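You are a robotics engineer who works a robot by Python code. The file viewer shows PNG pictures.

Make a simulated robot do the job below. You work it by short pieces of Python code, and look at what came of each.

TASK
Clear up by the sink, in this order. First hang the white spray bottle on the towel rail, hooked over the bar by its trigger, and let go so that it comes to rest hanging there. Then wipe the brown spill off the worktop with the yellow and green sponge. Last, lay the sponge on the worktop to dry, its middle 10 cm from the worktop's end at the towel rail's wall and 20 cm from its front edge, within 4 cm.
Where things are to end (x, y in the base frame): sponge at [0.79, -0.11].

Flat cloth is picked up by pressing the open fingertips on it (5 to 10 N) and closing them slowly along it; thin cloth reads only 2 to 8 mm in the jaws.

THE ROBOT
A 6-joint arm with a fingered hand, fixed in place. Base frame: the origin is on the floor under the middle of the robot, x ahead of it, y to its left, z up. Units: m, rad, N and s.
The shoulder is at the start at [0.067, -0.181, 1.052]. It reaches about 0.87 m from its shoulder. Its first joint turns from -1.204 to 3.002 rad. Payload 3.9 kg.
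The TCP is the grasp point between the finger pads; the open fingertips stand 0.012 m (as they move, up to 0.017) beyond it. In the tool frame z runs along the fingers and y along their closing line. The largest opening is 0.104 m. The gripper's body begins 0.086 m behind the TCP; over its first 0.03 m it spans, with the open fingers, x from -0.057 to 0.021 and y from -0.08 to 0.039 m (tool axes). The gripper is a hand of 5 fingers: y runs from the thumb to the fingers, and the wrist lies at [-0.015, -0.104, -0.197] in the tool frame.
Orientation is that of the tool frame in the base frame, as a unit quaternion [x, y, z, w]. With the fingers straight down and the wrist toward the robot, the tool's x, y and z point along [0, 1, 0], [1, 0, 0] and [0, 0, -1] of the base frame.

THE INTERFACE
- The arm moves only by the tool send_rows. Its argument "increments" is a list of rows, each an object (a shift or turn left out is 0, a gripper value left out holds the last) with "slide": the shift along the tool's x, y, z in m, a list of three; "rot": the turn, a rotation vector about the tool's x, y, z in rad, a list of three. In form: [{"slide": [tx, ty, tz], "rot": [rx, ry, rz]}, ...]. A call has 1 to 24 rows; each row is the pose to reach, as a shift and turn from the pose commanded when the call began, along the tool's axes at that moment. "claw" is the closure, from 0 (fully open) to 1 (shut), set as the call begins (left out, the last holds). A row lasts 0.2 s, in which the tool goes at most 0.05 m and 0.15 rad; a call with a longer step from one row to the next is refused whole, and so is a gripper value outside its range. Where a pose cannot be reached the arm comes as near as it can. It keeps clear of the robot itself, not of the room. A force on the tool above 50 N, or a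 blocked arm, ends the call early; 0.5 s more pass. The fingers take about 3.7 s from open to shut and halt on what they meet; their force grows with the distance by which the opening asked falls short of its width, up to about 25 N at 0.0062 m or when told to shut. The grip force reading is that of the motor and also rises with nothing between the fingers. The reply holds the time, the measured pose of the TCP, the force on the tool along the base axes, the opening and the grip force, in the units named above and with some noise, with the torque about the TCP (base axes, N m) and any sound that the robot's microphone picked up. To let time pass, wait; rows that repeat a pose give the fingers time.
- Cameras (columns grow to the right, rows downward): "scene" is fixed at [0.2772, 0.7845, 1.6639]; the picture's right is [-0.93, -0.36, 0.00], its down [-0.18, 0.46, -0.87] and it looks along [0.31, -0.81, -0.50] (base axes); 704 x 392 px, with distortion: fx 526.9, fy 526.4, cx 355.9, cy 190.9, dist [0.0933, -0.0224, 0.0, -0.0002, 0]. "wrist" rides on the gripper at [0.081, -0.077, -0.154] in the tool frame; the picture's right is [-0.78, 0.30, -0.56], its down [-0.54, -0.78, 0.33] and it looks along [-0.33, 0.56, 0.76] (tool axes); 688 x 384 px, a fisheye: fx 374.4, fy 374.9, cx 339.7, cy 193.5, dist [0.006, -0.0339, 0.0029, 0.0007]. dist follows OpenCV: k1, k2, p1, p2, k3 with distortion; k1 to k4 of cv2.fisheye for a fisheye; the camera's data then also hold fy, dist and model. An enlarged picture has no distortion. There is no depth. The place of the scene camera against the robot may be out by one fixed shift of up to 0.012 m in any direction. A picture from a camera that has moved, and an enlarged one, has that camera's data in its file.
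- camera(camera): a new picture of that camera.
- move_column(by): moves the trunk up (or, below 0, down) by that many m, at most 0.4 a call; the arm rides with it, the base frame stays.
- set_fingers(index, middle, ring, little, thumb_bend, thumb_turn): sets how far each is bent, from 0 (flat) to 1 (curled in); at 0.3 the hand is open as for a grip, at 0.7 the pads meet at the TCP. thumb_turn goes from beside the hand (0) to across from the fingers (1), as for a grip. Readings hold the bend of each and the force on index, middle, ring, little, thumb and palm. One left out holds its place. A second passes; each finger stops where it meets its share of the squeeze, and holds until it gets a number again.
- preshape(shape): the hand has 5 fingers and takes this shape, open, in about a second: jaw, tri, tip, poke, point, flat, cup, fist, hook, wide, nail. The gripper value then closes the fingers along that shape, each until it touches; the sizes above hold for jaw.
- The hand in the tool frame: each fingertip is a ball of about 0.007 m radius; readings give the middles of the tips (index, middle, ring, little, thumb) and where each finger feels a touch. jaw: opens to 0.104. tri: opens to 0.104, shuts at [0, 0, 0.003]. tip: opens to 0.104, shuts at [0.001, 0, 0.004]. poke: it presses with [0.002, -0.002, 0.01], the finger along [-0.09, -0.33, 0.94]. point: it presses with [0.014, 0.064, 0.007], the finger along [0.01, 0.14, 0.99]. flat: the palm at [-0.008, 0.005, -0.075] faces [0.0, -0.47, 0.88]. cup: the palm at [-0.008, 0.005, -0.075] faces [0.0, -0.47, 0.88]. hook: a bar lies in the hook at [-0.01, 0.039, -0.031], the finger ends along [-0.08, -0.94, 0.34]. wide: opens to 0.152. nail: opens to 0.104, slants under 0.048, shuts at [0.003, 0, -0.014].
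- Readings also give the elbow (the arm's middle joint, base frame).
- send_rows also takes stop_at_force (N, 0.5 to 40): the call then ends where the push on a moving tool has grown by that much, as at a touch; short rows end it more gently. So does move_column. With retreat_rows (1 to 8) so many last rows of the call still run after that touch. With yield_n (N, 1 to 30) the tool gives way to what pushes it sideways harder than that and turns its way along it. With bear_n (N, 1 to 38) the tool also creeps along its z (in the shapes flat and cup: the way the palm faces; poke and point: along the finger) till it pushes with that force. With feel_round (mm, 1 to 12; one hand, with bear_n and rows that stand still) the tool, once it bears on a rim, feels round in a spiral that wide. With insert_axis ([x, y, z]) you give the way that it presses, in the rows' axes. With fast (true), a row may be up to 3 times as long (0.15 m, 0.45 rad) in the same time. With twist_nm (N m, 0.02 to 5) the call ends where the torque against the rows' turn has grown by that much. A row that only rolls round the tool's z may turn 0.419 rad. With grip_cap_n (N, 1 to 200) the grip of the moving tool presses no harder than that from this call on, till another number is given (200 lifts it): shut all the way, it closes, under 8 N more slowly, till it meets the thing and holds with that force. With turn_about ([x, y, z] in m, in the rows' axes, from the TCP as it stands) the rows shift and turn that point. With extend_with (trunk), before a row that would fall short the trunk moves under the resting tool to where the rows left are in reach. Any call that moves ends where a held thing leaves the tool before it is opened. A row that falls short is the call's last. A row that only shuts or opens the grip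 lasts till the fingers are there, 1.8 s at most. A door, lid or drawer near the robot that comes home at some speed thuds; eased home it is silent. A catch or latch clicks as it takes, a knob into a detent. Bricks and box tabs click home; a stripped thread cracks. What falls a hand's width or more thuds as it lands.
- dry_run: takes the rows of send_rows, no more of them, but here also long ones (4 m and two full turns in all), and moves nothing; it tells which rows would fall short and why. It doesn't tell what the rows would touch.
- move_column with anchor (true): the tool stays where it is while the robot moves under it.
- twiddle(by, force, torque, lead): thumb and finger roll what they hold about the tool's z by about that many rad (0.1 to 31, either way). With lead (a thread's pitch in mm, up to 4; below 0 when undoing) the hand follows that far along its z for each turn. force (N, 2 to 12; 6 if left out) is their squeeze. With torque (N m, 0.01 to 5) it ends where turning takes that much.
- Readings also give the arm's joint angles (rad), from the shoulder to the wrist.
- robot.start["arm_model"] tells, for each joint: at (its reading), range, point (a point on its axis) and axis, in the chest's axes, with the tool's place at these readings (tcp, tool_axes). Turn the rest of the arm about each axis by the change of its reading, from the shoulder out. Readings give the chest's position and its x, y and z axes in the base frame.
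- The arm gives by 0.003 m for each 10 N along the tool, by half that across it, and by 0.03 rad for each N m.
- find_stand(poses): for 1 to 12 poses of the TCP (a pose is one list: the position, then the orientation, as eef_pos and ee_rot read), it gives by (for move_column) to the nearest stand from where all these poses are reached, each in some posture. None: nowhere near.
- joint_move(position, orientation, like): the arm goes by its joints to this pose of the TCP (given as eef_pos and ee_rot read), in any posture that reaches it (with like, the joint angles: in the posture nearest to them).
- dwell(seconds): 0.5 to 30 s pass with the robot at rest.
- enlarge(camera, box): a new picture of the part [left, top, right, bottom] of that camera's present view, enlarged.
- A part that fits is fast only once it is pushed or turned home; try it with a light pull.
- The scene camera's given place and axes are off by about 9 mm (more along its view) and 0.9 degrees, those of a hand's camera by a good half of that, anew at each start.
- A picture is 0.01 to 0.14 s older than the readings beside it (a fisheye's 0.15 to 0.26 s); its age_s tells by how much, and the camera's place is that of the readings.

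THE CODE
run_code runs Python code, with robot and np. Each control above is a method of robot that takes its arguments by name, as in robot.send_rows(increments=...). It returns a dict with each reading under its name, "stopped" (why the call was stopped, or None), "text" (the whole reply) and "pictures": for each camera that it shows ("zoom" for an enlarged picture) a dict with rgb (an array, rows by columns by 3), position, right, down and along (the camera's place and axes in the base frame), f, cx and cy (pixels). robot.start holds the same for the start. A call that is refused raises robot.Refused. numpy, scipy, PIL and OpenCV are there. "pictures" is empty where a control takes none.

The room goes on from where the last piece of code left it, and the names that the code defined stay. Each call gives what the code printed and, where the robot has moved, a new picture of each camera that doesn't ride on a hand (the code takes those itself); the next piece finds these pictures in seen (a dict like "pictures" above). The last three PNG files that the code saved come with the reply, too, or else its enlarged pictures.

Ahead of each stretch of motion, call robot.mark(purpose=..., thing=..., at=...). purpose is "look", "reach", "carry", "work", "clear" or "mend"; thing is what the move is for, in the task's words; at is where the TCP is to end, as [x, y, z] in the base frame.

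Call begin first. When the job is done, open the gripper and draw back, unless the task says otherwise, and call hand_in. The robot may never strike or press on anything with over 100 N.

Request:
begin()

```text
The code runs in /workdir/runs/start0.
time: 0.0
eef_pos: [0.2551, -0.3582, 1.1731]
ee_rot: [0.707, 0.707, 0.0, 0.0]
contact_force: [0.4, 0.3, 0.2]
moment: [0.01, 0.01, -0.03]
finger_gap: 0.1036
gripper_force: 0.2
shape: jaw
bend: [0.3, 0.3, 0.3, 0.3, 0.3, 0.97]
finger forces: [0.0, 0.0, 0.0, 0.0, 0.0, 0.0]
fingertips: [[0.006, 0.0583, 0.0034], [-0.011, 0.0584, 0.0042], [-0.0276, 0.0588, -0.0004], [-0.0438, 0.057, -0.0193], [0.0003, -0.0588, 0.0021]]
joint angles: [1.229, 2.257, 0.0, 2.218, 2.328, -1.499, 0.485]
elbow: [-0.0943, -0.4343, 1.1904]
trunk travel left (down, up): [-0.169, 0.289]
chest position: [0.0279, -0.0043, 1.0589]
chest axes: [[0.9765, 0.0011, -0.2156], [-0.0004, 1.0, 0.0035], [0.2156, -0.0033, 0.9765]]
at 0 s; pictures: scene
```

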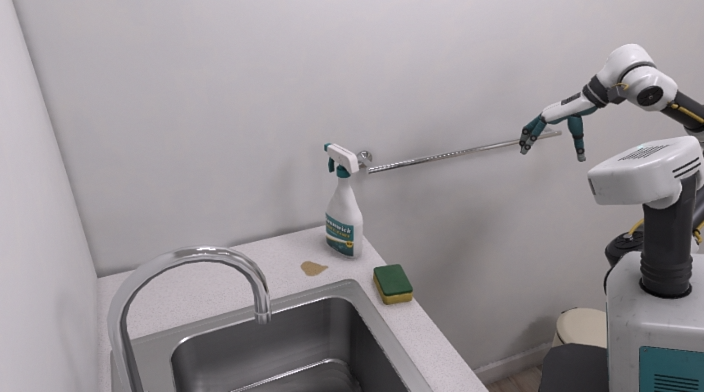

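```python
import numpy as np, json
from PIL import Image
s=robot.start
for k,v in s.items():
    if k not in('pictures',): print(k, v)
for k,v in s['pictures'].items():
    print(k,{a:b for a,b in v.items() if a!='rgb'})
r=robot.camera(camera='wrist')
for k,v in r['pictures'].items():
    print(k,{a:b for a,b in v.items() if a!='rgb'})
    Image.fromarray(v['rgb']).save('wrist0.png')
W0=r['pictures']['wrist']
r=robot.enlarge(camera='scene',box=[280,130,440,290])
for k,v in r['pictures'].items():
    print(k,{a:b for a,b in v.items() if a!='rgb'},v['rgb'].shape)
    Image.fromarray(v['rgb']).save('z0.png')
Z0=r['pictures']['zoom']
```

```text
stopped None
text time: 0.0
eef_pos: [0.2551, -0.3582, 1.1731]
ee_rot: [0.707, 0.707, 0.0, 0.0]
contact_force: [0.4, 0.3, 0.2]
moment: [0.01, 0.01, -0.03]
finger_gap: 0.1036
gripper_force: 0.2
shape: jaw
bend: [0.3, 0.3, 0.3, 0.3, 0.3, 0.97]
finger forces: [0.0, 0.0, 0.0, 0.0, 0.0, 0.0]
fingertips: [[0.006, 0.0583, 0.0034], [-0.011, 0.0584, 0.0042], [-0.0276, 0.0588, -0.0004], [-0.0438, 0.057, -0.0193], [0.0003, -0.0588, 0.0021]]
joint angles: [1.229, 2.257, 0.0, 2.218, 2.328, -1.499, 0.485]
elbow: [-0.0943, -0.4343, 1.1904]
trunk travel left (down, up): [-0.169, 0.289]
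chest position: [0.0279, -0.0043, 1.0589]
chest axes: [[0.9765, 0.0011, -0.2156], [-0.0004, 1.0, 0.0035], [0.2156, -0.0033, 0.9765]]
time 0.0
eef_pos [0.2551, -0.3582, 1.1731]
ee_rot [0.707, 0.707, 0.0, 0.0]
contact_force [0.4, 0.3, 0.2]
moment [0.01, 0.01, -0.03]
finger_gap 0.1036
gripper_force 0.2
shape jaw
bend [0.3, 0.3, 0.3, 0.3, 0.3, 0.97]
finger forces [0.0, 0.0, 0.0, 0.0, 0.0, 0.0]
fingertips [[0.006, 0.0583, 0.0034], [-0.011, 0.0584, 0.0042], [-0.0276, 0.0588, -0.0004], [-0.0438, 0.057, -0.0193], [0.0003, -0.0588, 0.0021]]
joint angles [1.229, 2.257, 0.0, 2.218, 2.328, -1.499, 0.485]
elbow [-0.0943, -0.4343, 1.1904]
trunk travel left (down, up) [-0.169, 0.289]
chest position [0.0279, -0.0043, 1.0589]
chest axes [[0.9765, 0.0011, -0.2156], [-0.0004, 1.0, 0.0035], [0.2156, -0.0033, 0.9765]]
arm_model {'at': [1.22889, 2.25689, 0.0, 2.21901, 2.32862, -1.49941, 0.48503], 'range': [[-1.15192, 2.96706], [-0.40143, 2.56563], [0.0, 0.0], [0.03491, 2.51327], [-2.86234, 2.86234], [-2.00713, 2.00713], [-3.00197, 3.00197]], 'point': [[0.0395, -0.108, 0.0014], [0.0394, -0.1777, 0.0016], [-0.0199, -0.2544, 0.023], [-0.1483, -0.4332, 0.1009], [-0.0956, -0.4061, 0.1833], [0.0525, -0.364, 0.3336], [0.0943, -0.3643, 0.2978]], 'axis': [[-0.0007, -1.0, 0.0034], [-0.3352, -0.0029, -0.9422], [0.0, 0.0, 0.0], [-0.7285, 0.635, 0.2572], [0.6279, 0.4688, 0.6212], [0.3018, -0.8824, 0.3609], [0.7603, -0.0056, -0.6495]], 'slides': [False, False, False, False, False, False, False], 'tcp': [0.1971, -0.3504, 0.1635], 'tool_axes': [[0.0012, 1.0, -0.0072], [0.9763, 0.0003, 0.2163], [0.2163, -0.0073, -0.9763]]}
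scene {'position': array([0.2772, 0.7845, 1.6639]), 'right': array([-0.9337, -0.358 ,  0.    ]), 'down': array([-0.1774,  0.4628, -0.8685]), 'along': array([ 0.3109, -0.811 , -0.4956]), 'f': 526.9, 'cx': 355.9, 'cy': 190.9, 'fy': 526.4, 'dist': array([ 0.0933, -0.0224,  0.    , -0.0002,  0.    ]), 'model': 'radial', 'age_s': 0.068}
wrist {'position': array([ 0.1784, -0.278 ,  1.3283]), 'right': array([ 0.2964, -0.7762,  0.5565]), 'down': array([-0.7766, -0.535 , -0.3326]), 'along': array([ 0.5559, -0.3337, -0.7613]), 'f': 374.4, 'cx': 339.7, 'cy': 193.5, 'fy': 374.9, 'dist': array([ 0.006 , -0.0339,  0.0029,  0.0007]), 'model': 'fisheye', 'age_s': 0.205}
wrist {'position': array([ 0.1784, -0.278 ,  1.3283]), 'right': array([ 0.2964, -0.7762,  0.5565]), 'down': array([-0.7766, -0.535 , -0.3326]), 'along': array([ 0.5559, -0.3337, -0.7613]), 'f': 374.4, 'cx': 339.7, 'cy': 193.5, 'fy': 374.9, 'dist': array([ 0.006 , -0.0339,  0.0029,  0.0007]), 'model': 'fisheye', 'age_s': 0.205}
zoom {'position': array([0.2772, 0.7845, 1.6639]), 'right': array([-0.9337, -0.358 ,  0.    ]), 'down': array([-0.1774,  0.4628, -0.8685]), 'along': array([ 0.3109, -0.811 , -0.4956]), 'f': 1287.2, 'cx': 342.0, 'cy': 148.7, 'age_s': 0.068} (390, 704, 3)
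at 0 s; pictures: wrist0.png, z0.png
```

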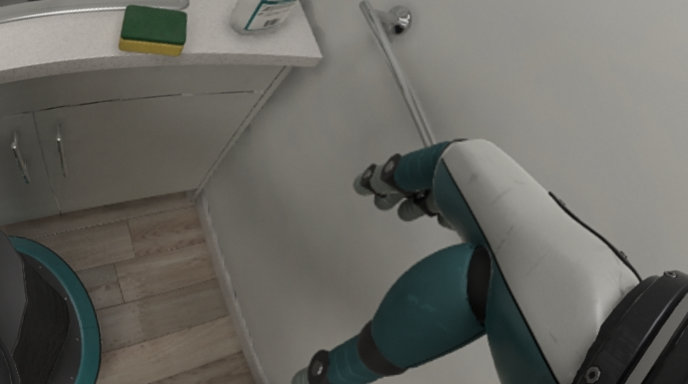

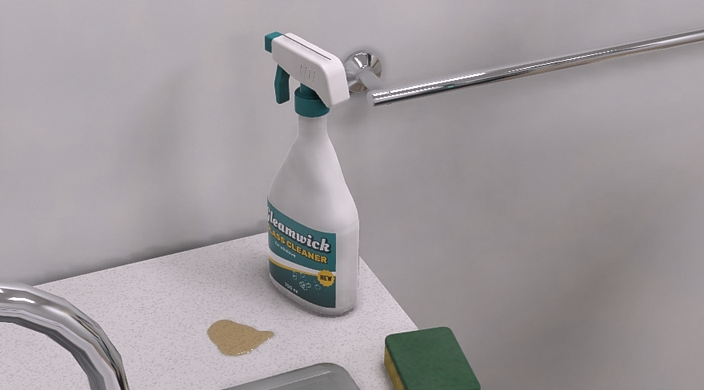

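```python
import cv2
from scipy.spatial.transform import Rotation as Rot
S0=robot.start['pictures']['scene']
def ray(P,u,v):
    K=np.array([[P['f'],0,P['cx']],[0,P.get('fy',P['f']),P['cy']],[0,0,1.]])
    pt=np.array([[[u,v]]],float)
    m=P.get('model')
    if m=='fisheye': x,y=cv2.fisheye.undistortPoints(pt,K,np.array(P['dist'],float))[0,0]
    elif m: x,y=cv2.undistortPoints(pt,K,np.array(P['dist'],float))[0,0]
    else: x,y=(u-P['cx'])/P['f'],(v-P['cy'])/P.get('fy',P['f'])
    d=x*np.array(P['right'])+y*np.array(P['down'])+np.array(P['along'])
    return np.array(P['position'],float),d/np.linalg.norm(d)
def proj(P,X):
    X=np.atleast_2d(np.array(X,float))-np.array(P['position'])
    c=np.stack([X@np.array(P['right']),X@np.array(P['down']),X@np.array(P['along'])],1)
    K=np.array([[P['f'],0,P['cx']],[0,P.get('fy',P['f']),P['cy']],[0,0,1.]])
    m=P.get('model')
    if m=='fisheye': o=cv2.fisheye.projectPoints(c[None],np.zeros(3),np.zeros(3),K,np.array(P['dist'],float))[0][0]
    elif m: o=cv2.projectPoints(c,np.zeros(3),np.zeros(3),K,np.array(P['dist'],float))[0][:,0]
    else: o=np.stack([c[:,0]/c[:,2]*K[0,0]+K[0,2],c[:,1]/c[:,2]*K[1,1]+K[1,2]],1)
    return o
def onz(P,u,v,z):
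    o,d=ray(P,u,v); return o+d*(z-o[2])/d[2]
def onplane(P,u,v,p,n):
    o,d=ray(P,u,v); n=np.array(n,float); return o+d*((np.array(p)-o)@n)/(d@n)
def tri(*obs):
    A=np.zeros((3,3));b=np.zeros(3);rs=[]
    for P,u,v in obs:
        o,d=ray(P,u,v);M=np.eye(3)-np.outer(d,d);A+=M;b+=M@o;rs.append((o,M))
    X=np.linalg.solve(A,b)
    return X,[round(float(np.linalg.norm(M@(X-o))),4) for o,M in rs]
def zoom(cam,box,name,up=1):
    P=robot.enlarge(camera=cam,box=box)['pictures']['zoom']
    im=Image.fromarray(P['rgb'])
    if up!=1: im=im.resize((im.width*up,im.height*up),Image.LANCZOS)
    im.save(name); return P
np.set_printoptions(precision=4,suppress=True)
Z1=zoom('scene',[295,133,410,197],'z1.png',2)
Z2=zoom('wrist',[220,0,440,122],'z2.png',2)
Z3=zoom('scene',[280,220,440,310],'z3.png',2)
for Z in (Z1,Z2,Z3): print({a:b for a,b in Z.items() if a!='rgb'},Z['rgb'].shape)
```

```text
{'position': array([0.2772, 0.7845, 1.6639]), 'right': array([-0.9337, -0.358 ,  0.    ]), 'down': array([-0.1774,  0.4628, -0.8685]), 'along': array([ 0.3109, -0.811 , -0.4956]), 'f': 3213.9, 'cx': 372.6, 'cy': 352.9, 'age_s': 0.068} (390, 704, 3)
{'position': array([ 0.1784, -0.278 ,  1.3283]), 'right': array([ 0.2964, -0.7762,  0.5565]), 'down': array([-0.7766, -0.535 , -0.3326]), 'along': array([ 0.5559, -0.3337, -0.7613]), 'f': 1026.6, 'cx': 376.4, 'cy': 747.1, 'age_s': 0.205} (688, 688, 3)
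{'position': array([0.2772, 0.7845, 1.6639]), 'right': array([-0.9337, -0.358 ,  0.    ]), 'down': array([-0.1774,  0.4628, -0.8685]), 'along': array([ 0.3109, -0.811 , -0.4956]), 'f': 2294.0, 'cx': 334.1, 'cy': -126.4, 'age_s': 0.068} (390, 704, 3)
at 0 s; pictures: z1.png, z2.png, z3.png
```

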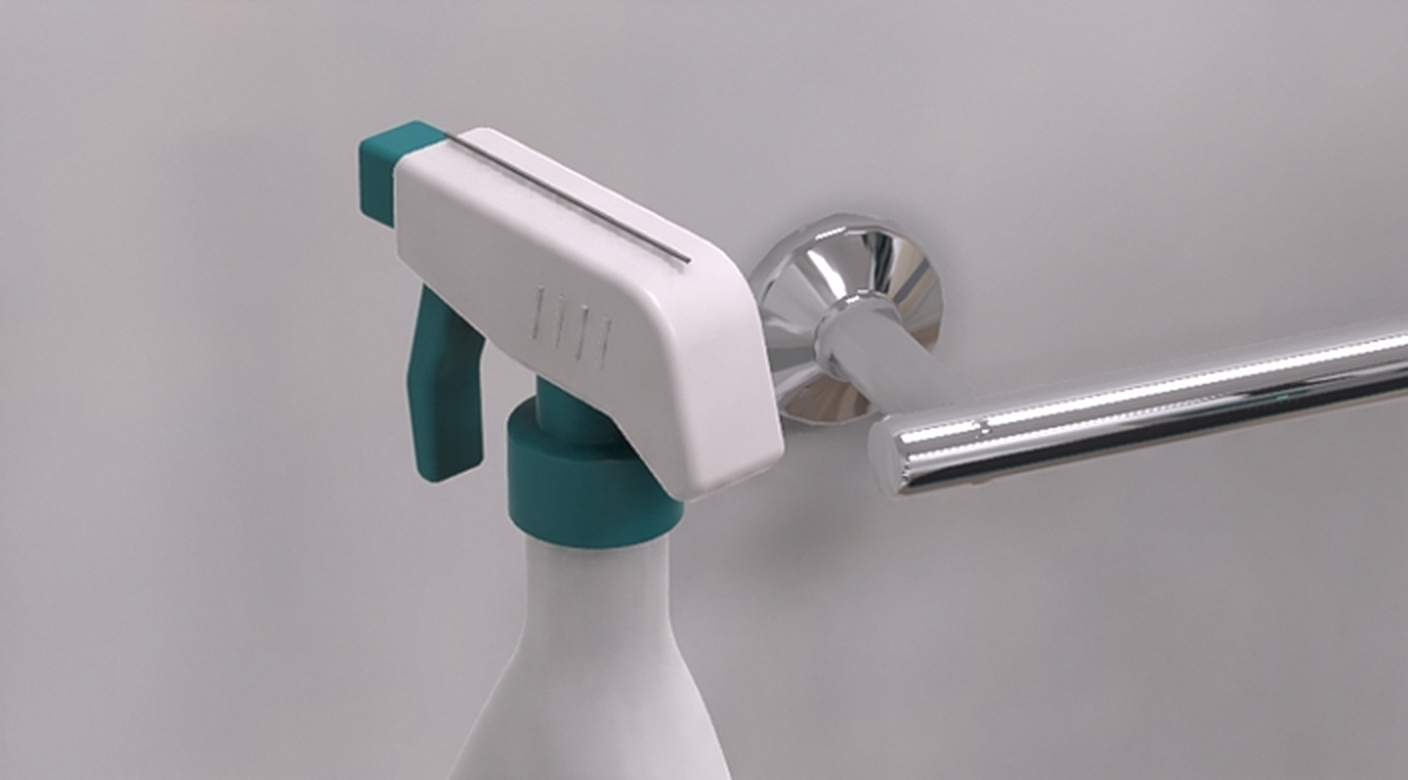

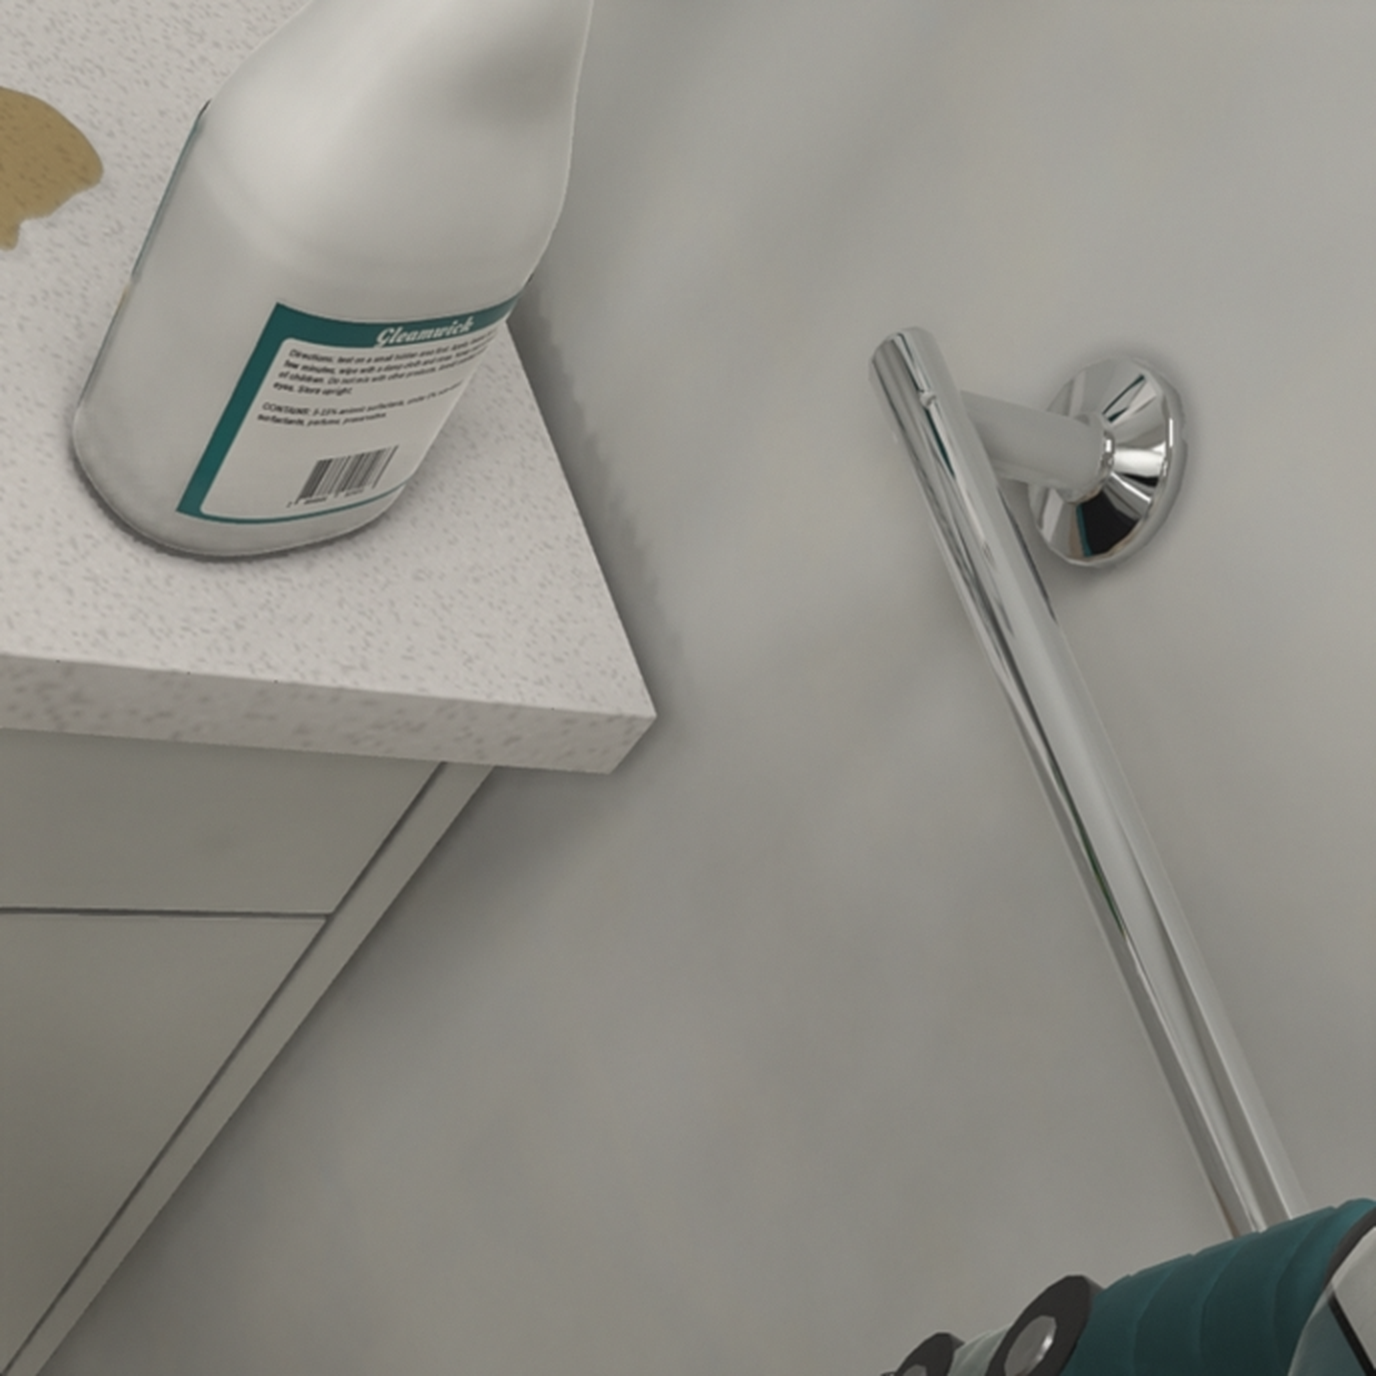

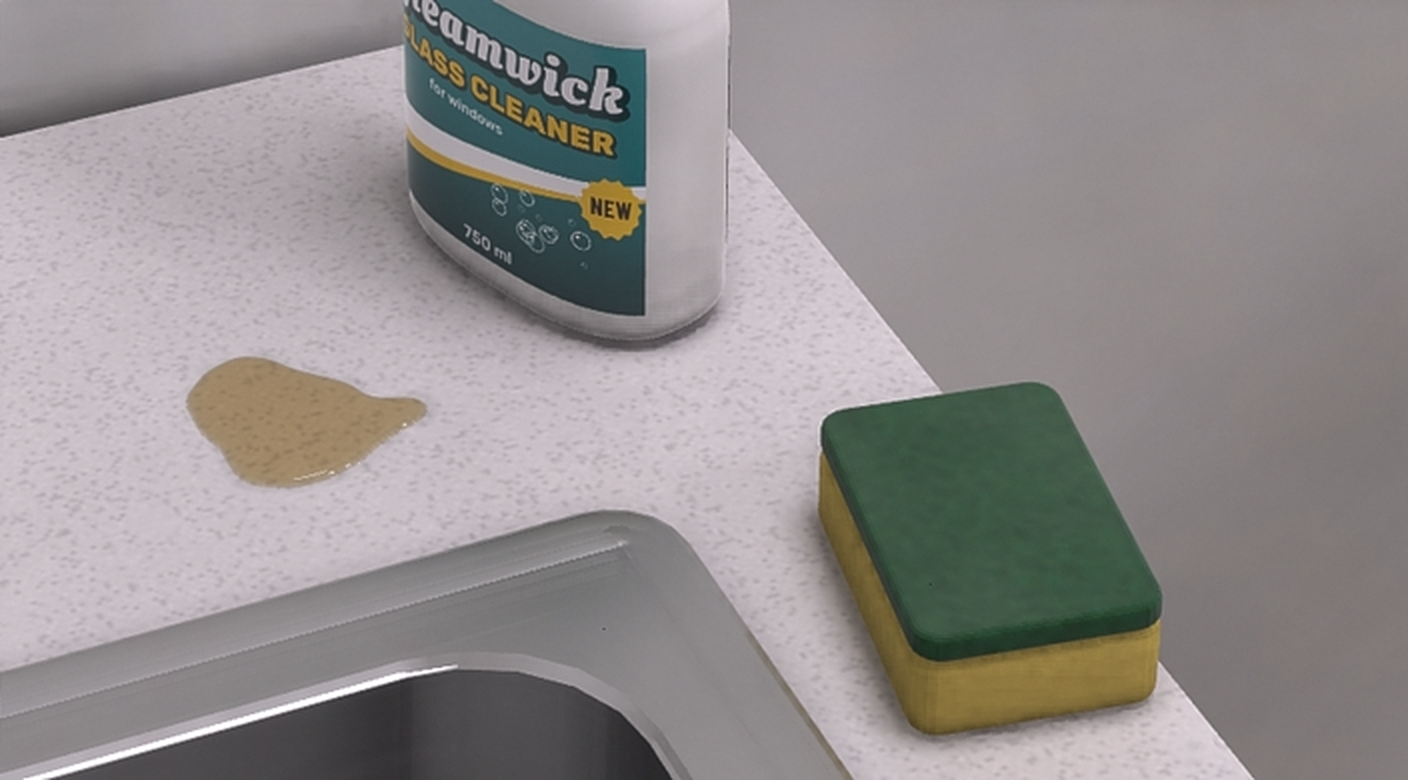

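```python
h=lambda P,u,v:(P,(u+.5)/2-.5,(v+.5)/2-.5)
print('rail end',tri(h(Z1,888,455),h(Z2,898,345)))
print('rail bump',tri(h(Z1,983,428),h(Z2,928,398)))
print('rosette',tri(h(Z1,845,318),h(Z2,1112,462)))
print('spill tip',tri(h(Z3,427,408),h(Z2,8,250)))
Z4=zoom('wrist',[90,0,290,100],'z4.png',2)
Z5=zoom('scene',[480,100,620,178],'z5.png',2)
Z6=zoom('wrist',[100,0,500,30],'z6.png',2)
for Z in (Z4,Z5,Z6): print({a:b for a,b in Z.items() if a in('f','cx','cy')},Z['rgb'].shape)
```

```text
rail end (array([ 0.671 , -0.3196,  1.061 ]), [0.0059, 0.0059])
rail bump (array([ 0.6545, -0.3308,  1.0652]), [0.0062, 0.0062])
rosette (array([ 0.7031, -0.3814,  1.0596]), [0.0072, 0.0072])
spill tip (array([ 0.6975, -0.122 ,  0.8926]), [0.0044, 0.0044])
{'f': 892.7, 'cx': 809.5, 'cy': 771.4} (688, 688, 3)
{'f': 2649.0, 'cx': -608.1, 'cy': 454.0} (390, 704, 3)
{'f': 504.7, 'cx': 430.8, 'cy': 635.5} (688, 688, 3)
at 0 s; pictures: z4.png, z5.png, z6.png
```

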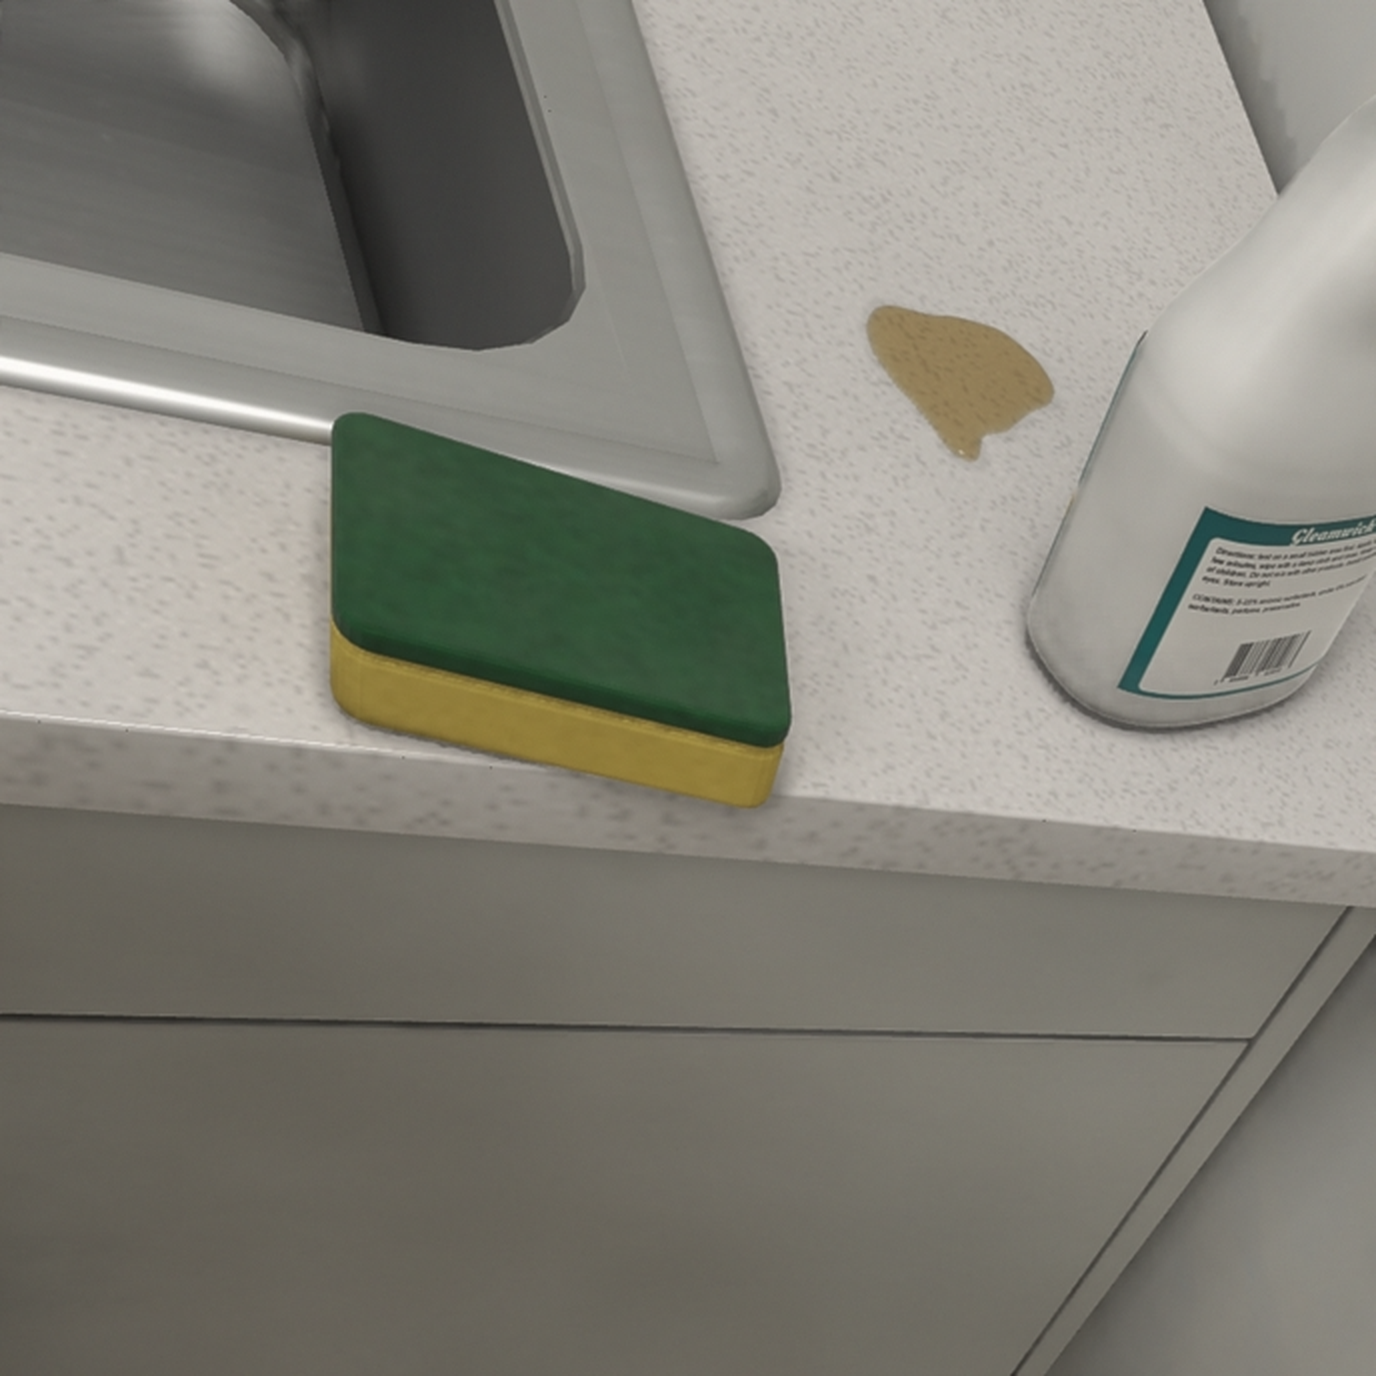

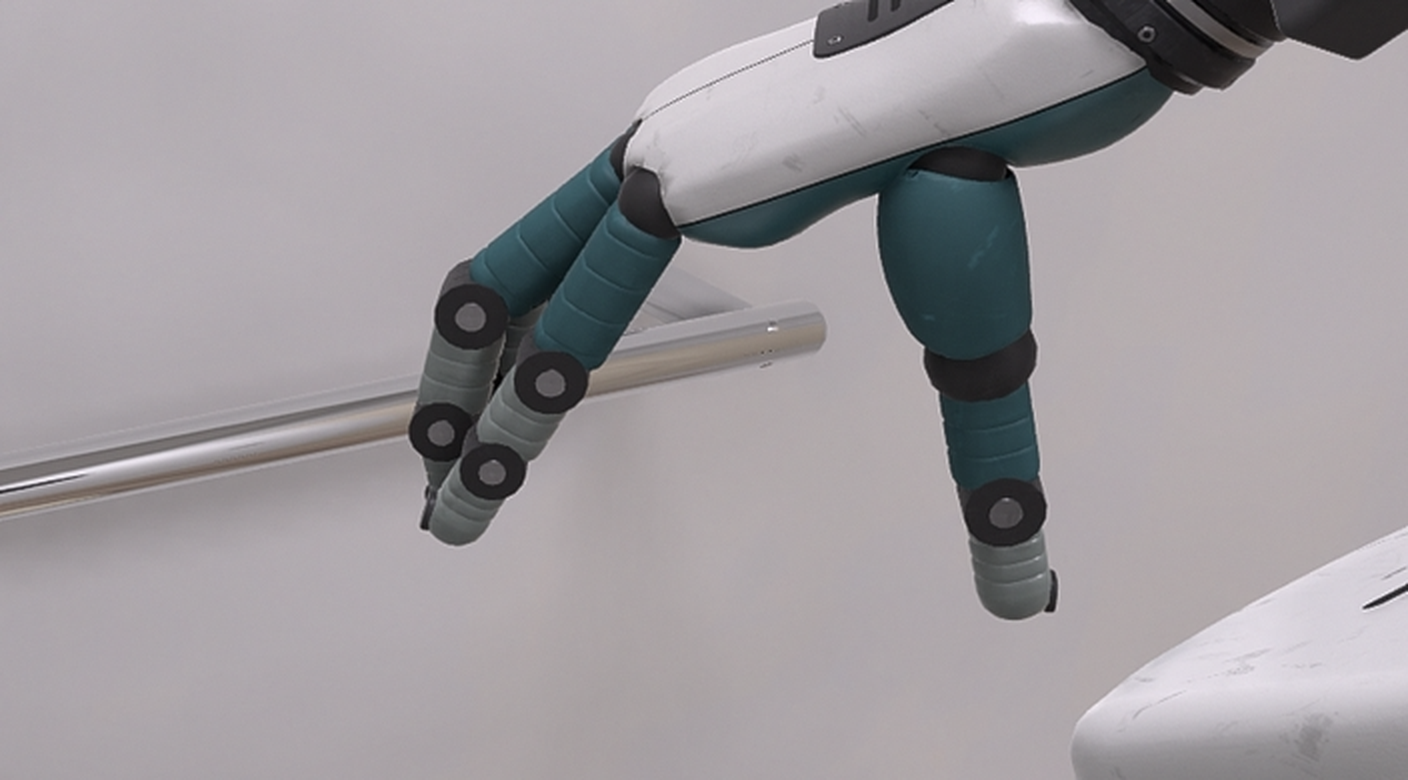

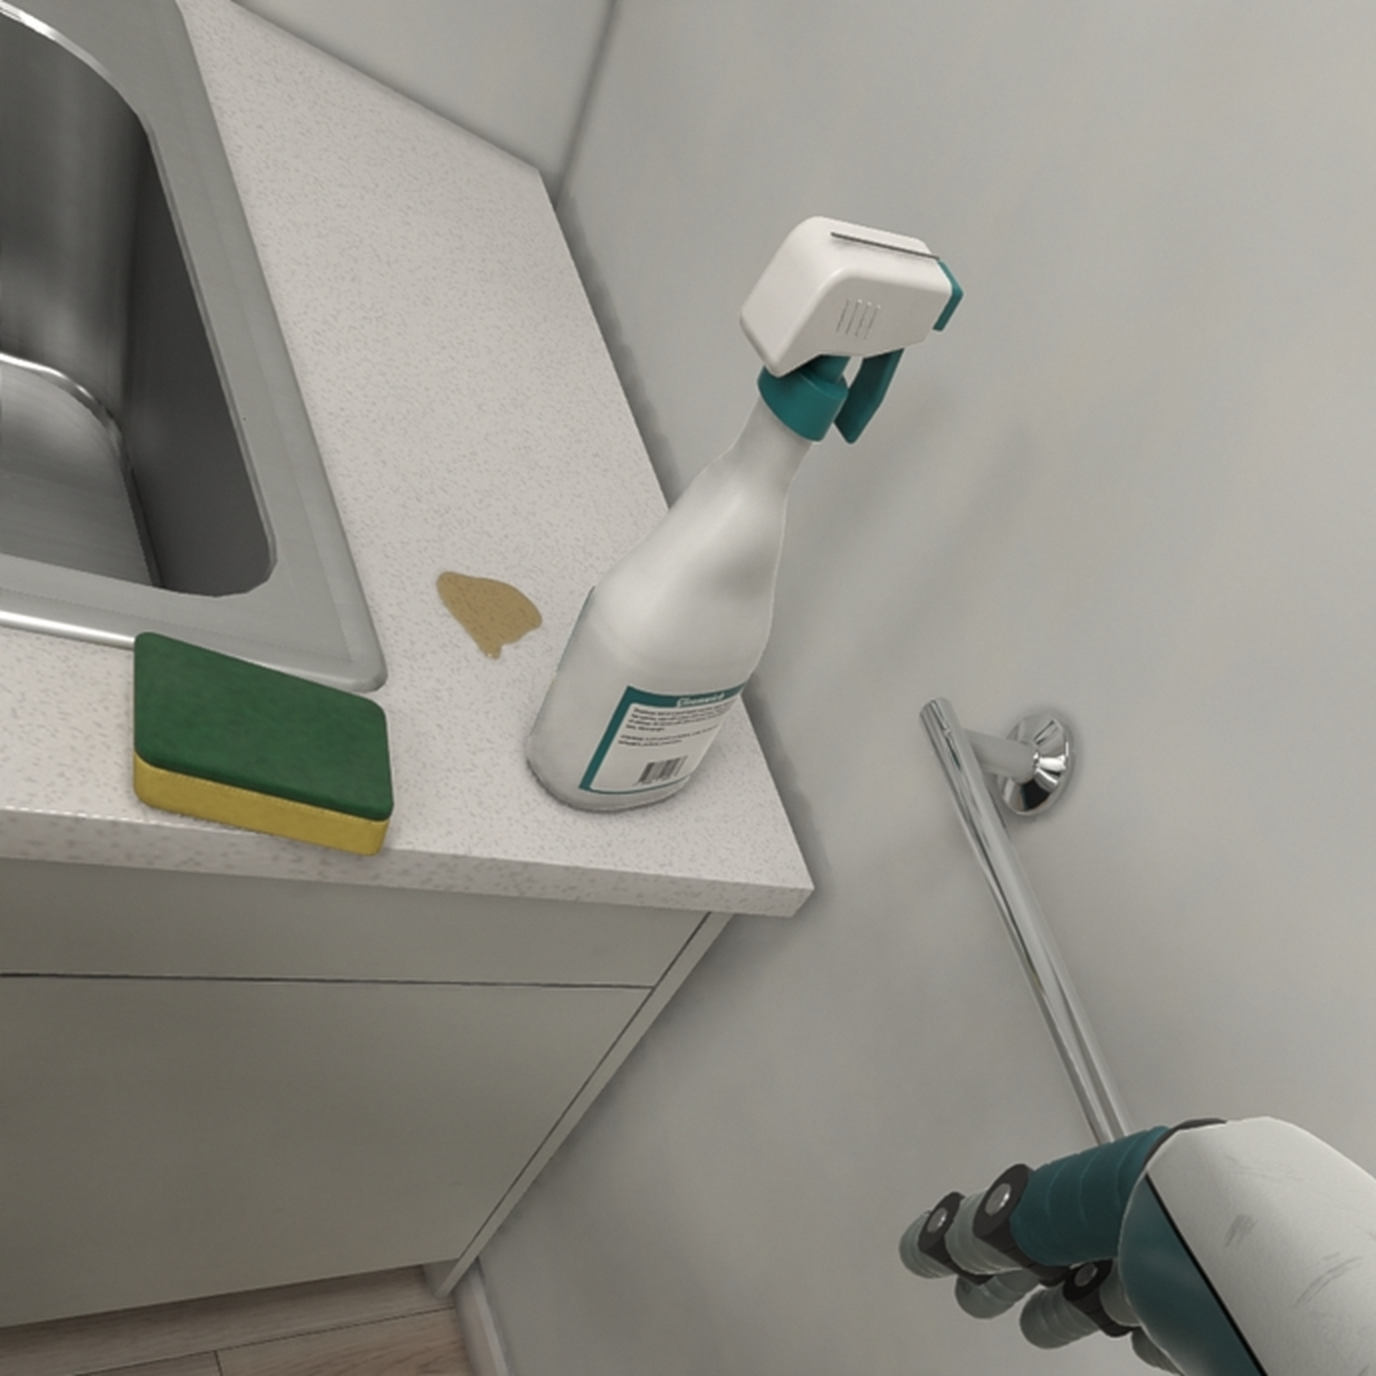

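```python
Z7=zoom('wrist',[215,0,525,8],'z7.png',2)
print({a:b for a,b in Z7.items() if a in('f','cx','cy')},Z7['rgb'].shape)
Z8=zoom('scene',[60,230,200,308],'z8.png',2)
Z9=zoom('wrist',[270,140,470,384],'z9.png',2)
print('seam back',tri(h(Z1,690,261),h(Z6,832,234)))
print('seam front',tri(h(Z1,445,133),h(Z6,938,258)))
print('trigger tip',tri(h(Z1,481,464),h(Z6,853,442)))
def pose(r): return np.array(r['eef_pos']),Rot.from_quat(r['ee_rot']).as_matrix()
p,R=pose(robot.start)
tips=p+np.array(robot.start['fingertips'])@R.T
print(proj(Z5,tips)*2+.5); print(proj(Z9,tips)*2+.5)
```

```text
{'f': 695.2, 'cx': 266.7, 'cy': 751.5} (688, 688, 3)
seam back (array([ 0.6627, -0.1895,  1.1653]), [0.0061, 0.0061])
seam front (array([ 0.7224, -0.2179,  1.1683]), [0.0057, 0.0057])
trigger tip (array([ 0.7202, -0.2242,  1.0972]), [0.0068, 0.0068])
[[ 462.4113  444.0475]
 [ 469.0335  417.6326]
 [ 477.7215  370.528 ]
 [ 506.0545  268.383 ]
 [1024.9842  509.5489]]
[[ 585.5952  175.1602]
 [ 688.768   254.6519]
 [ 814.0448  312.3902]
 [1020.6476  346.1112]
 [ 264.4345 1251.463 ]]
at 0 s; pictures: z7.png, z8.png, z9.png
```

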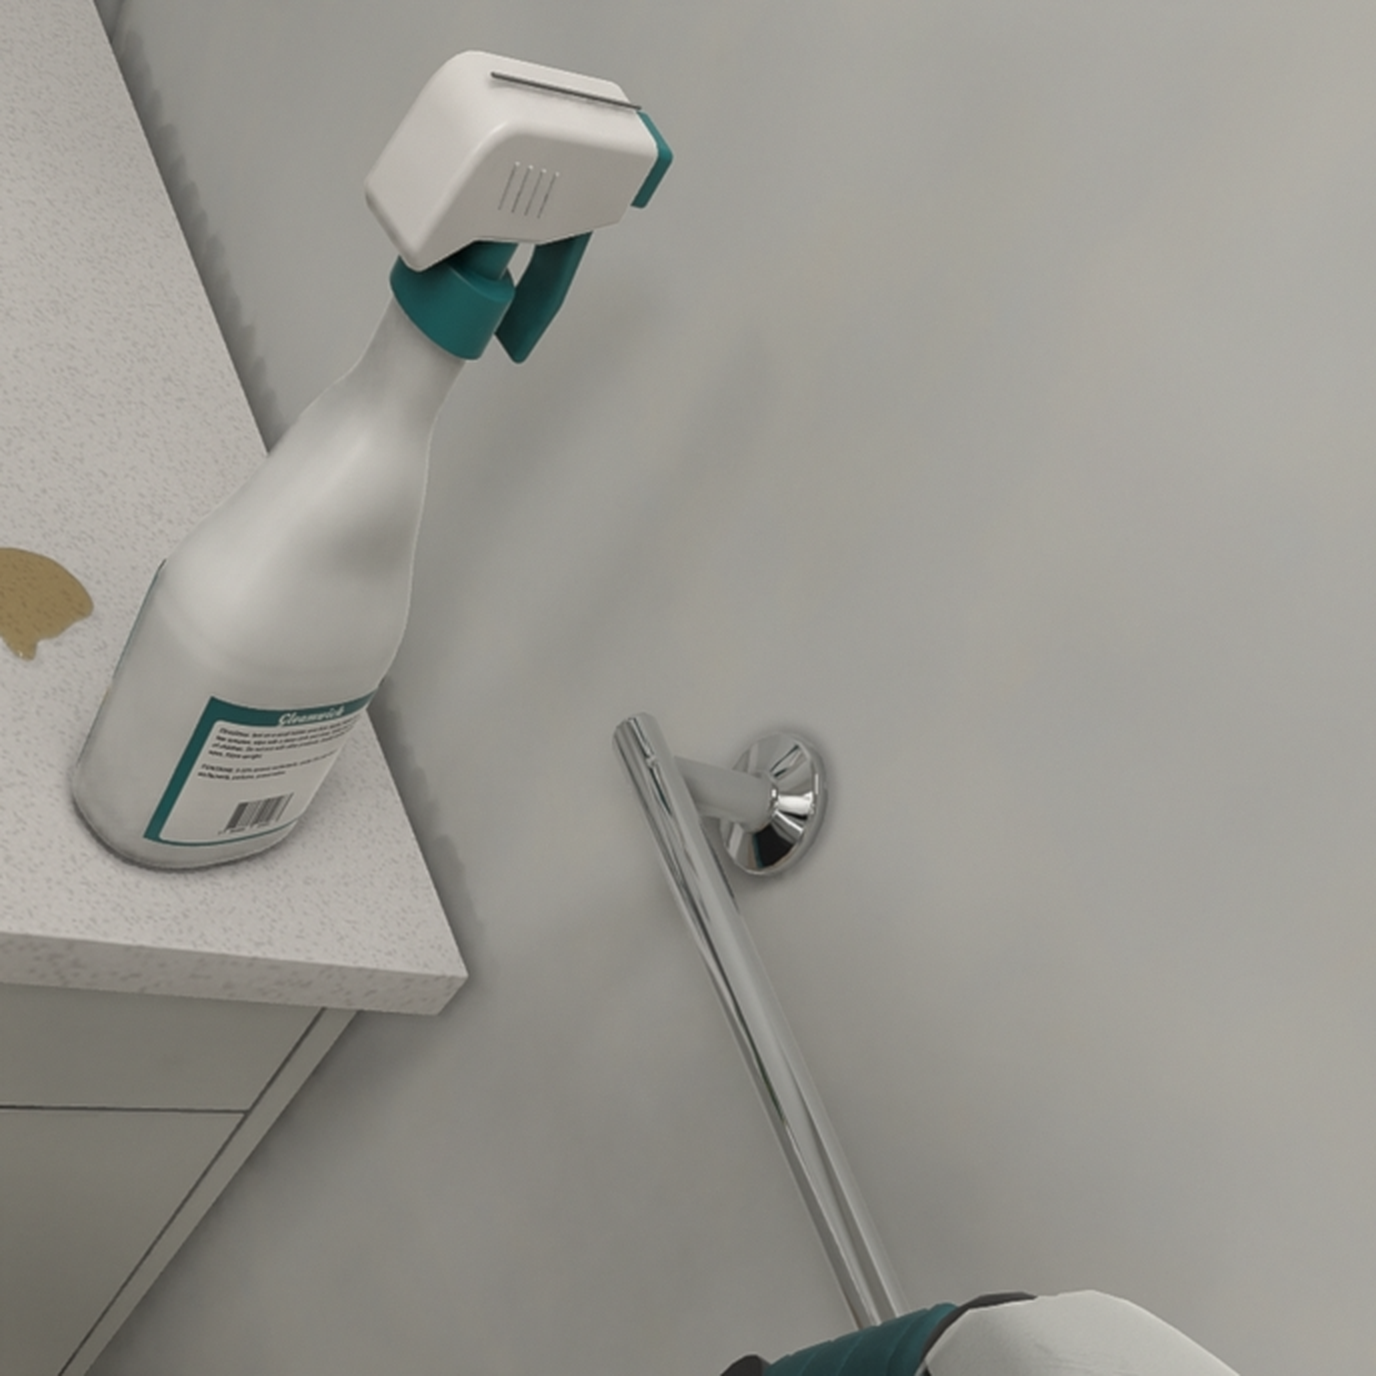

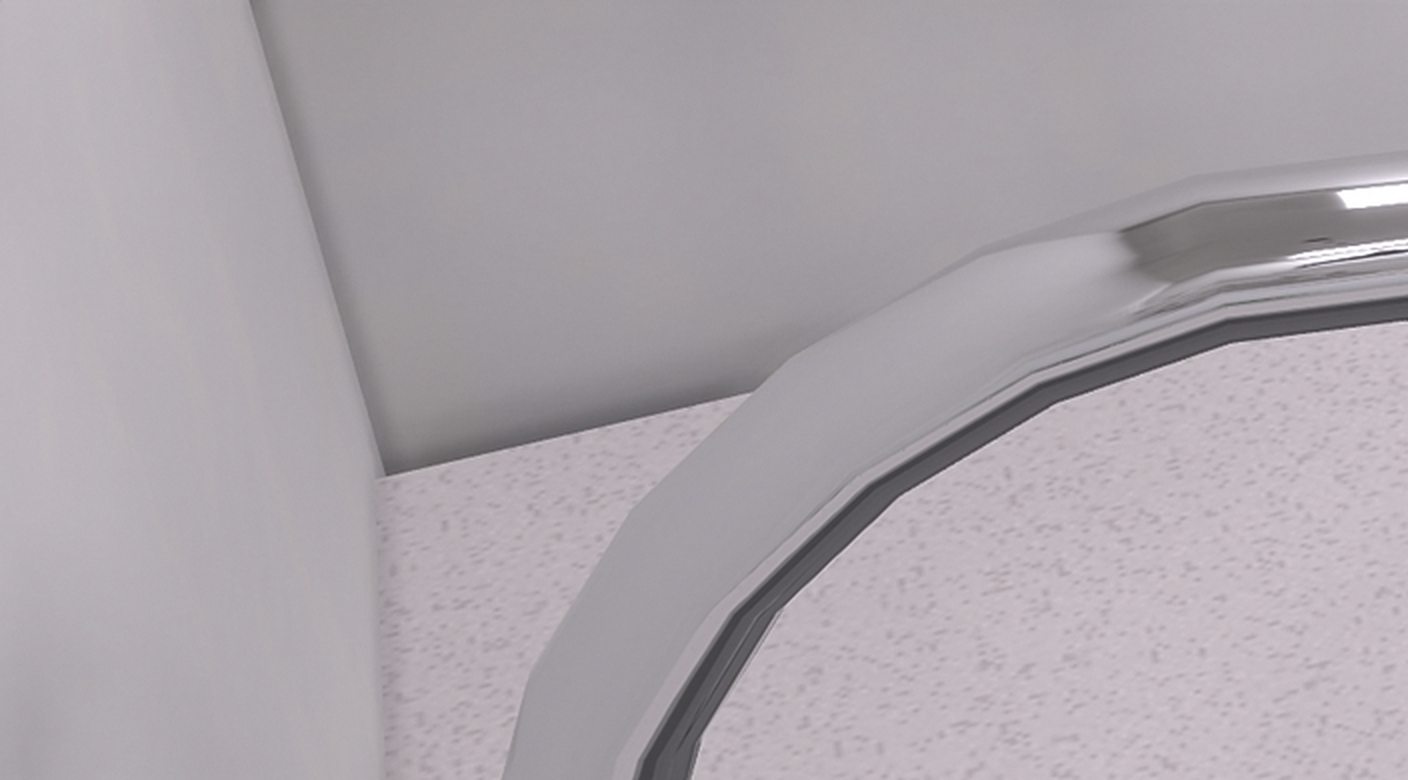

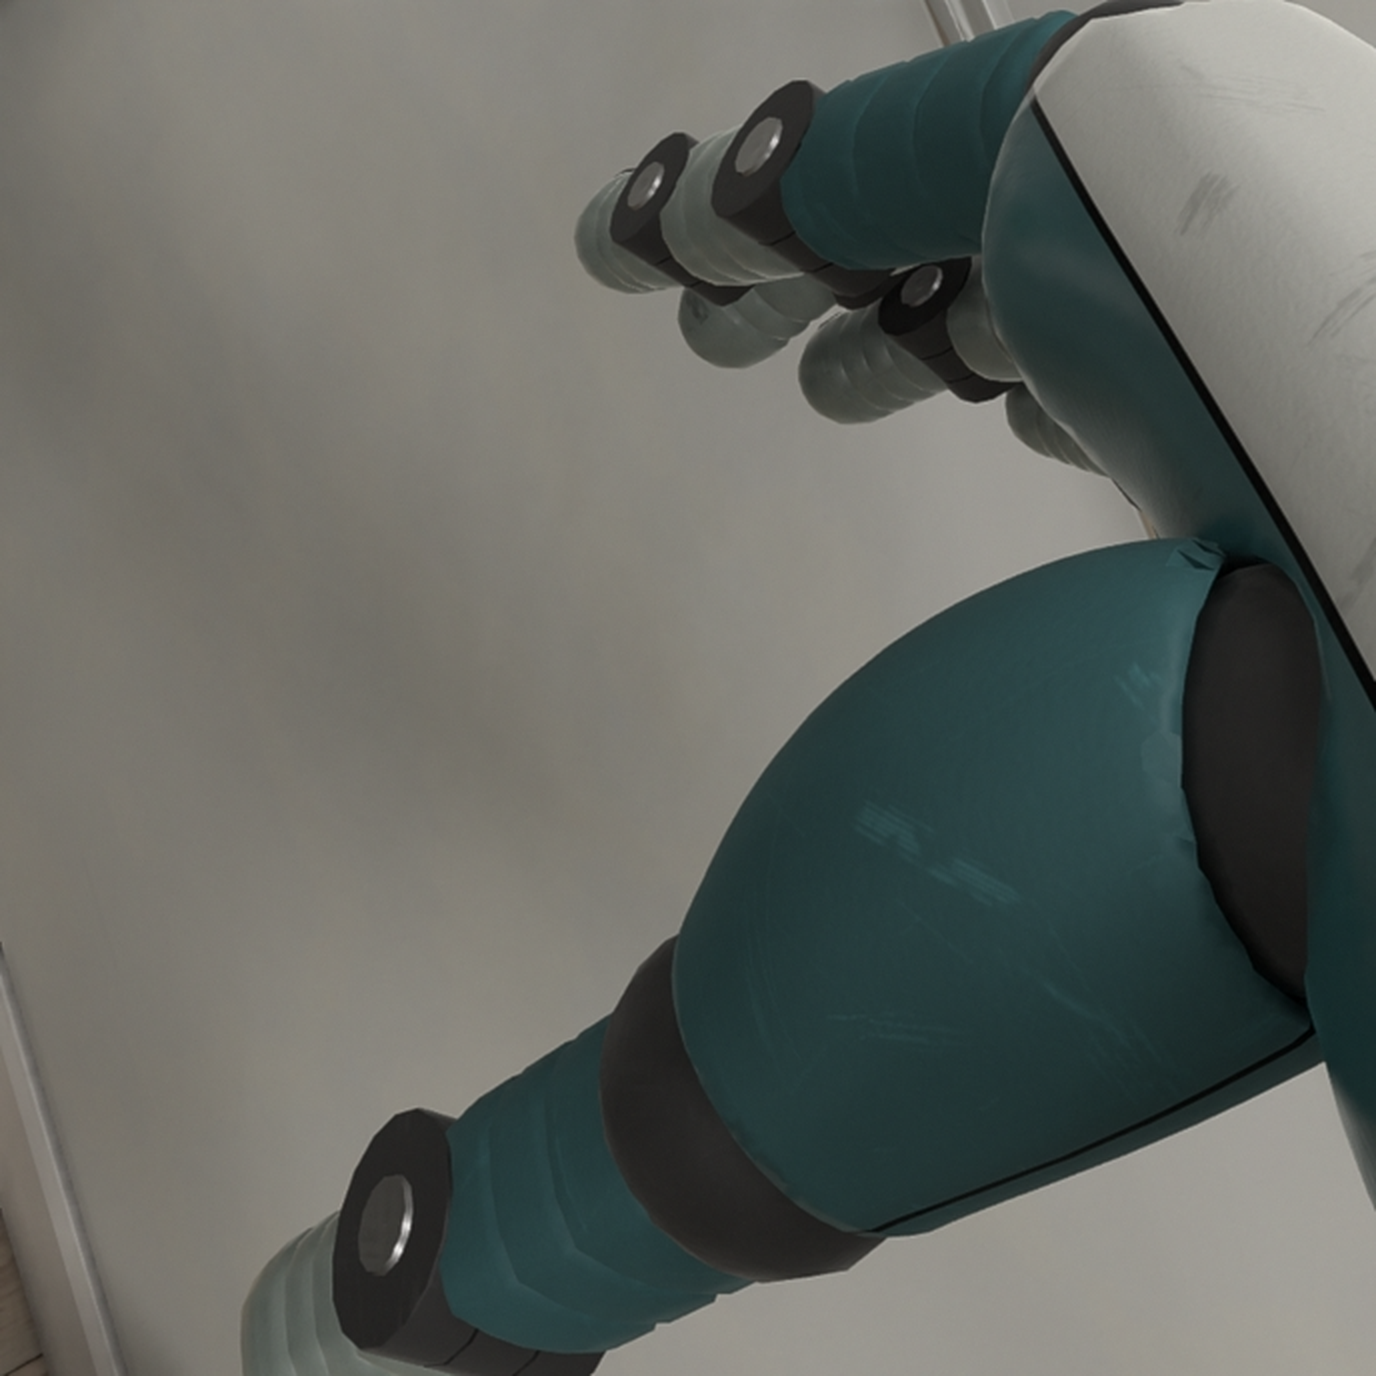

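```python
from scipy.ndimage import map_coordinates, gaussian_filter
from scipy.optimize import least_squares
for Z in (S0,Z0,Z1,Z3,Z5,Z8): Z['cam']='s'
for Z in (W0,Z2,Z4,Z6,Z7,Z9): Z['cam']='w'
def zoom(cam,box,name,up=2):
    P=robot.enlarge(camera=cam,box=box)['pictures']['zoom']; P['cam']=cam[0]
    if name:
        im=Image.fromarray(P['rgb'])
        if up!=1: im=im.resize((im.width*up,im.height*up),Image.LANCZOS)
        im.save(name)
    return P
def edge(P,a,b,n=12,w=3,sc=2):
    a=(np.array(a,float)+.5)/sc-.5;b=(np.array(b,float)+.5)/sc-.5
    im=P['rgb'].astype(float); t=(b-a)/np.linalg.norm(b-a); nn=np.array([-t[1],t[0]])
    out=[];ss=np.arange(-w-2,w+2.01,.1)
    for k in np.linspace(0,1,n):
        c=a+(b-a)*k
        prof=np.zeros((3,len(ss)))
        for j in range(-4,5):
            q=c+t*j+ss[:,None]*nn
            for ch in range(3): prof[ch]+=map_coordinates(im[...,ch],[q[:,1],q[:,0]],order=1,mode='nearest')
        g=np.linalg.norm(gaussian_filter(prof,(0,6),order=(0,1)),axis=0); g[:20]=0;g[-20:]=0
        out.append(c+nn*ss[np.argmax(g)])
    out=np.array(out); s=(out-a)@t; e=(out-a)@nn
    co=np.polyfit(s,e,1); res=e-np.polyval(co,s)
    print('edge rms %.2f off %.1f %.1f'%(res.std(),co[1],np.polyval(co,s[-1])))
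    return [(P,*(a+t*x+nn*np.polyval(co,x))) for x in (s[0],s[-1])]
Z10=zoom('scene',[400,290,600,392],'z10.png')
Z11=zoom('scene',[0,0,300,167],'z11.png')
Z12=zoom('scene',[360,100,570,216],'z12.png')
L={}
L['front']=edge(Z2,(20,654),(630,713))+edge(Z4,(800,797),(1360,851))+edge(Z3,(745,145),(930,378))
L['end']=edge(Z2,(515,335),(648,695))+edge(Z6,(548,192),(660,488))+edge(Z3,(15,133),(385,51))+edge(Z8,(410,470),(735,396))
L['corner']=edge(Z8,(254,15),(380,455))
```

```text
edge rms 0.11 off 0.8 1.0
edge rms 0.06 off -0.6 -0.2
edge rms 0.00 off 0.9 -0.2
edge rms 0.03 off 2.2 -0.3
edge rms 0.04 off 0.8 -0.1
edge rms 0.03 off 0.5 -1.2
edge rms 0.03 off 0.3 -0.2
edge rms 0.04 off 0.6 0.3
at 0 s; pictures: z10.png, z11.png, z12.png
```

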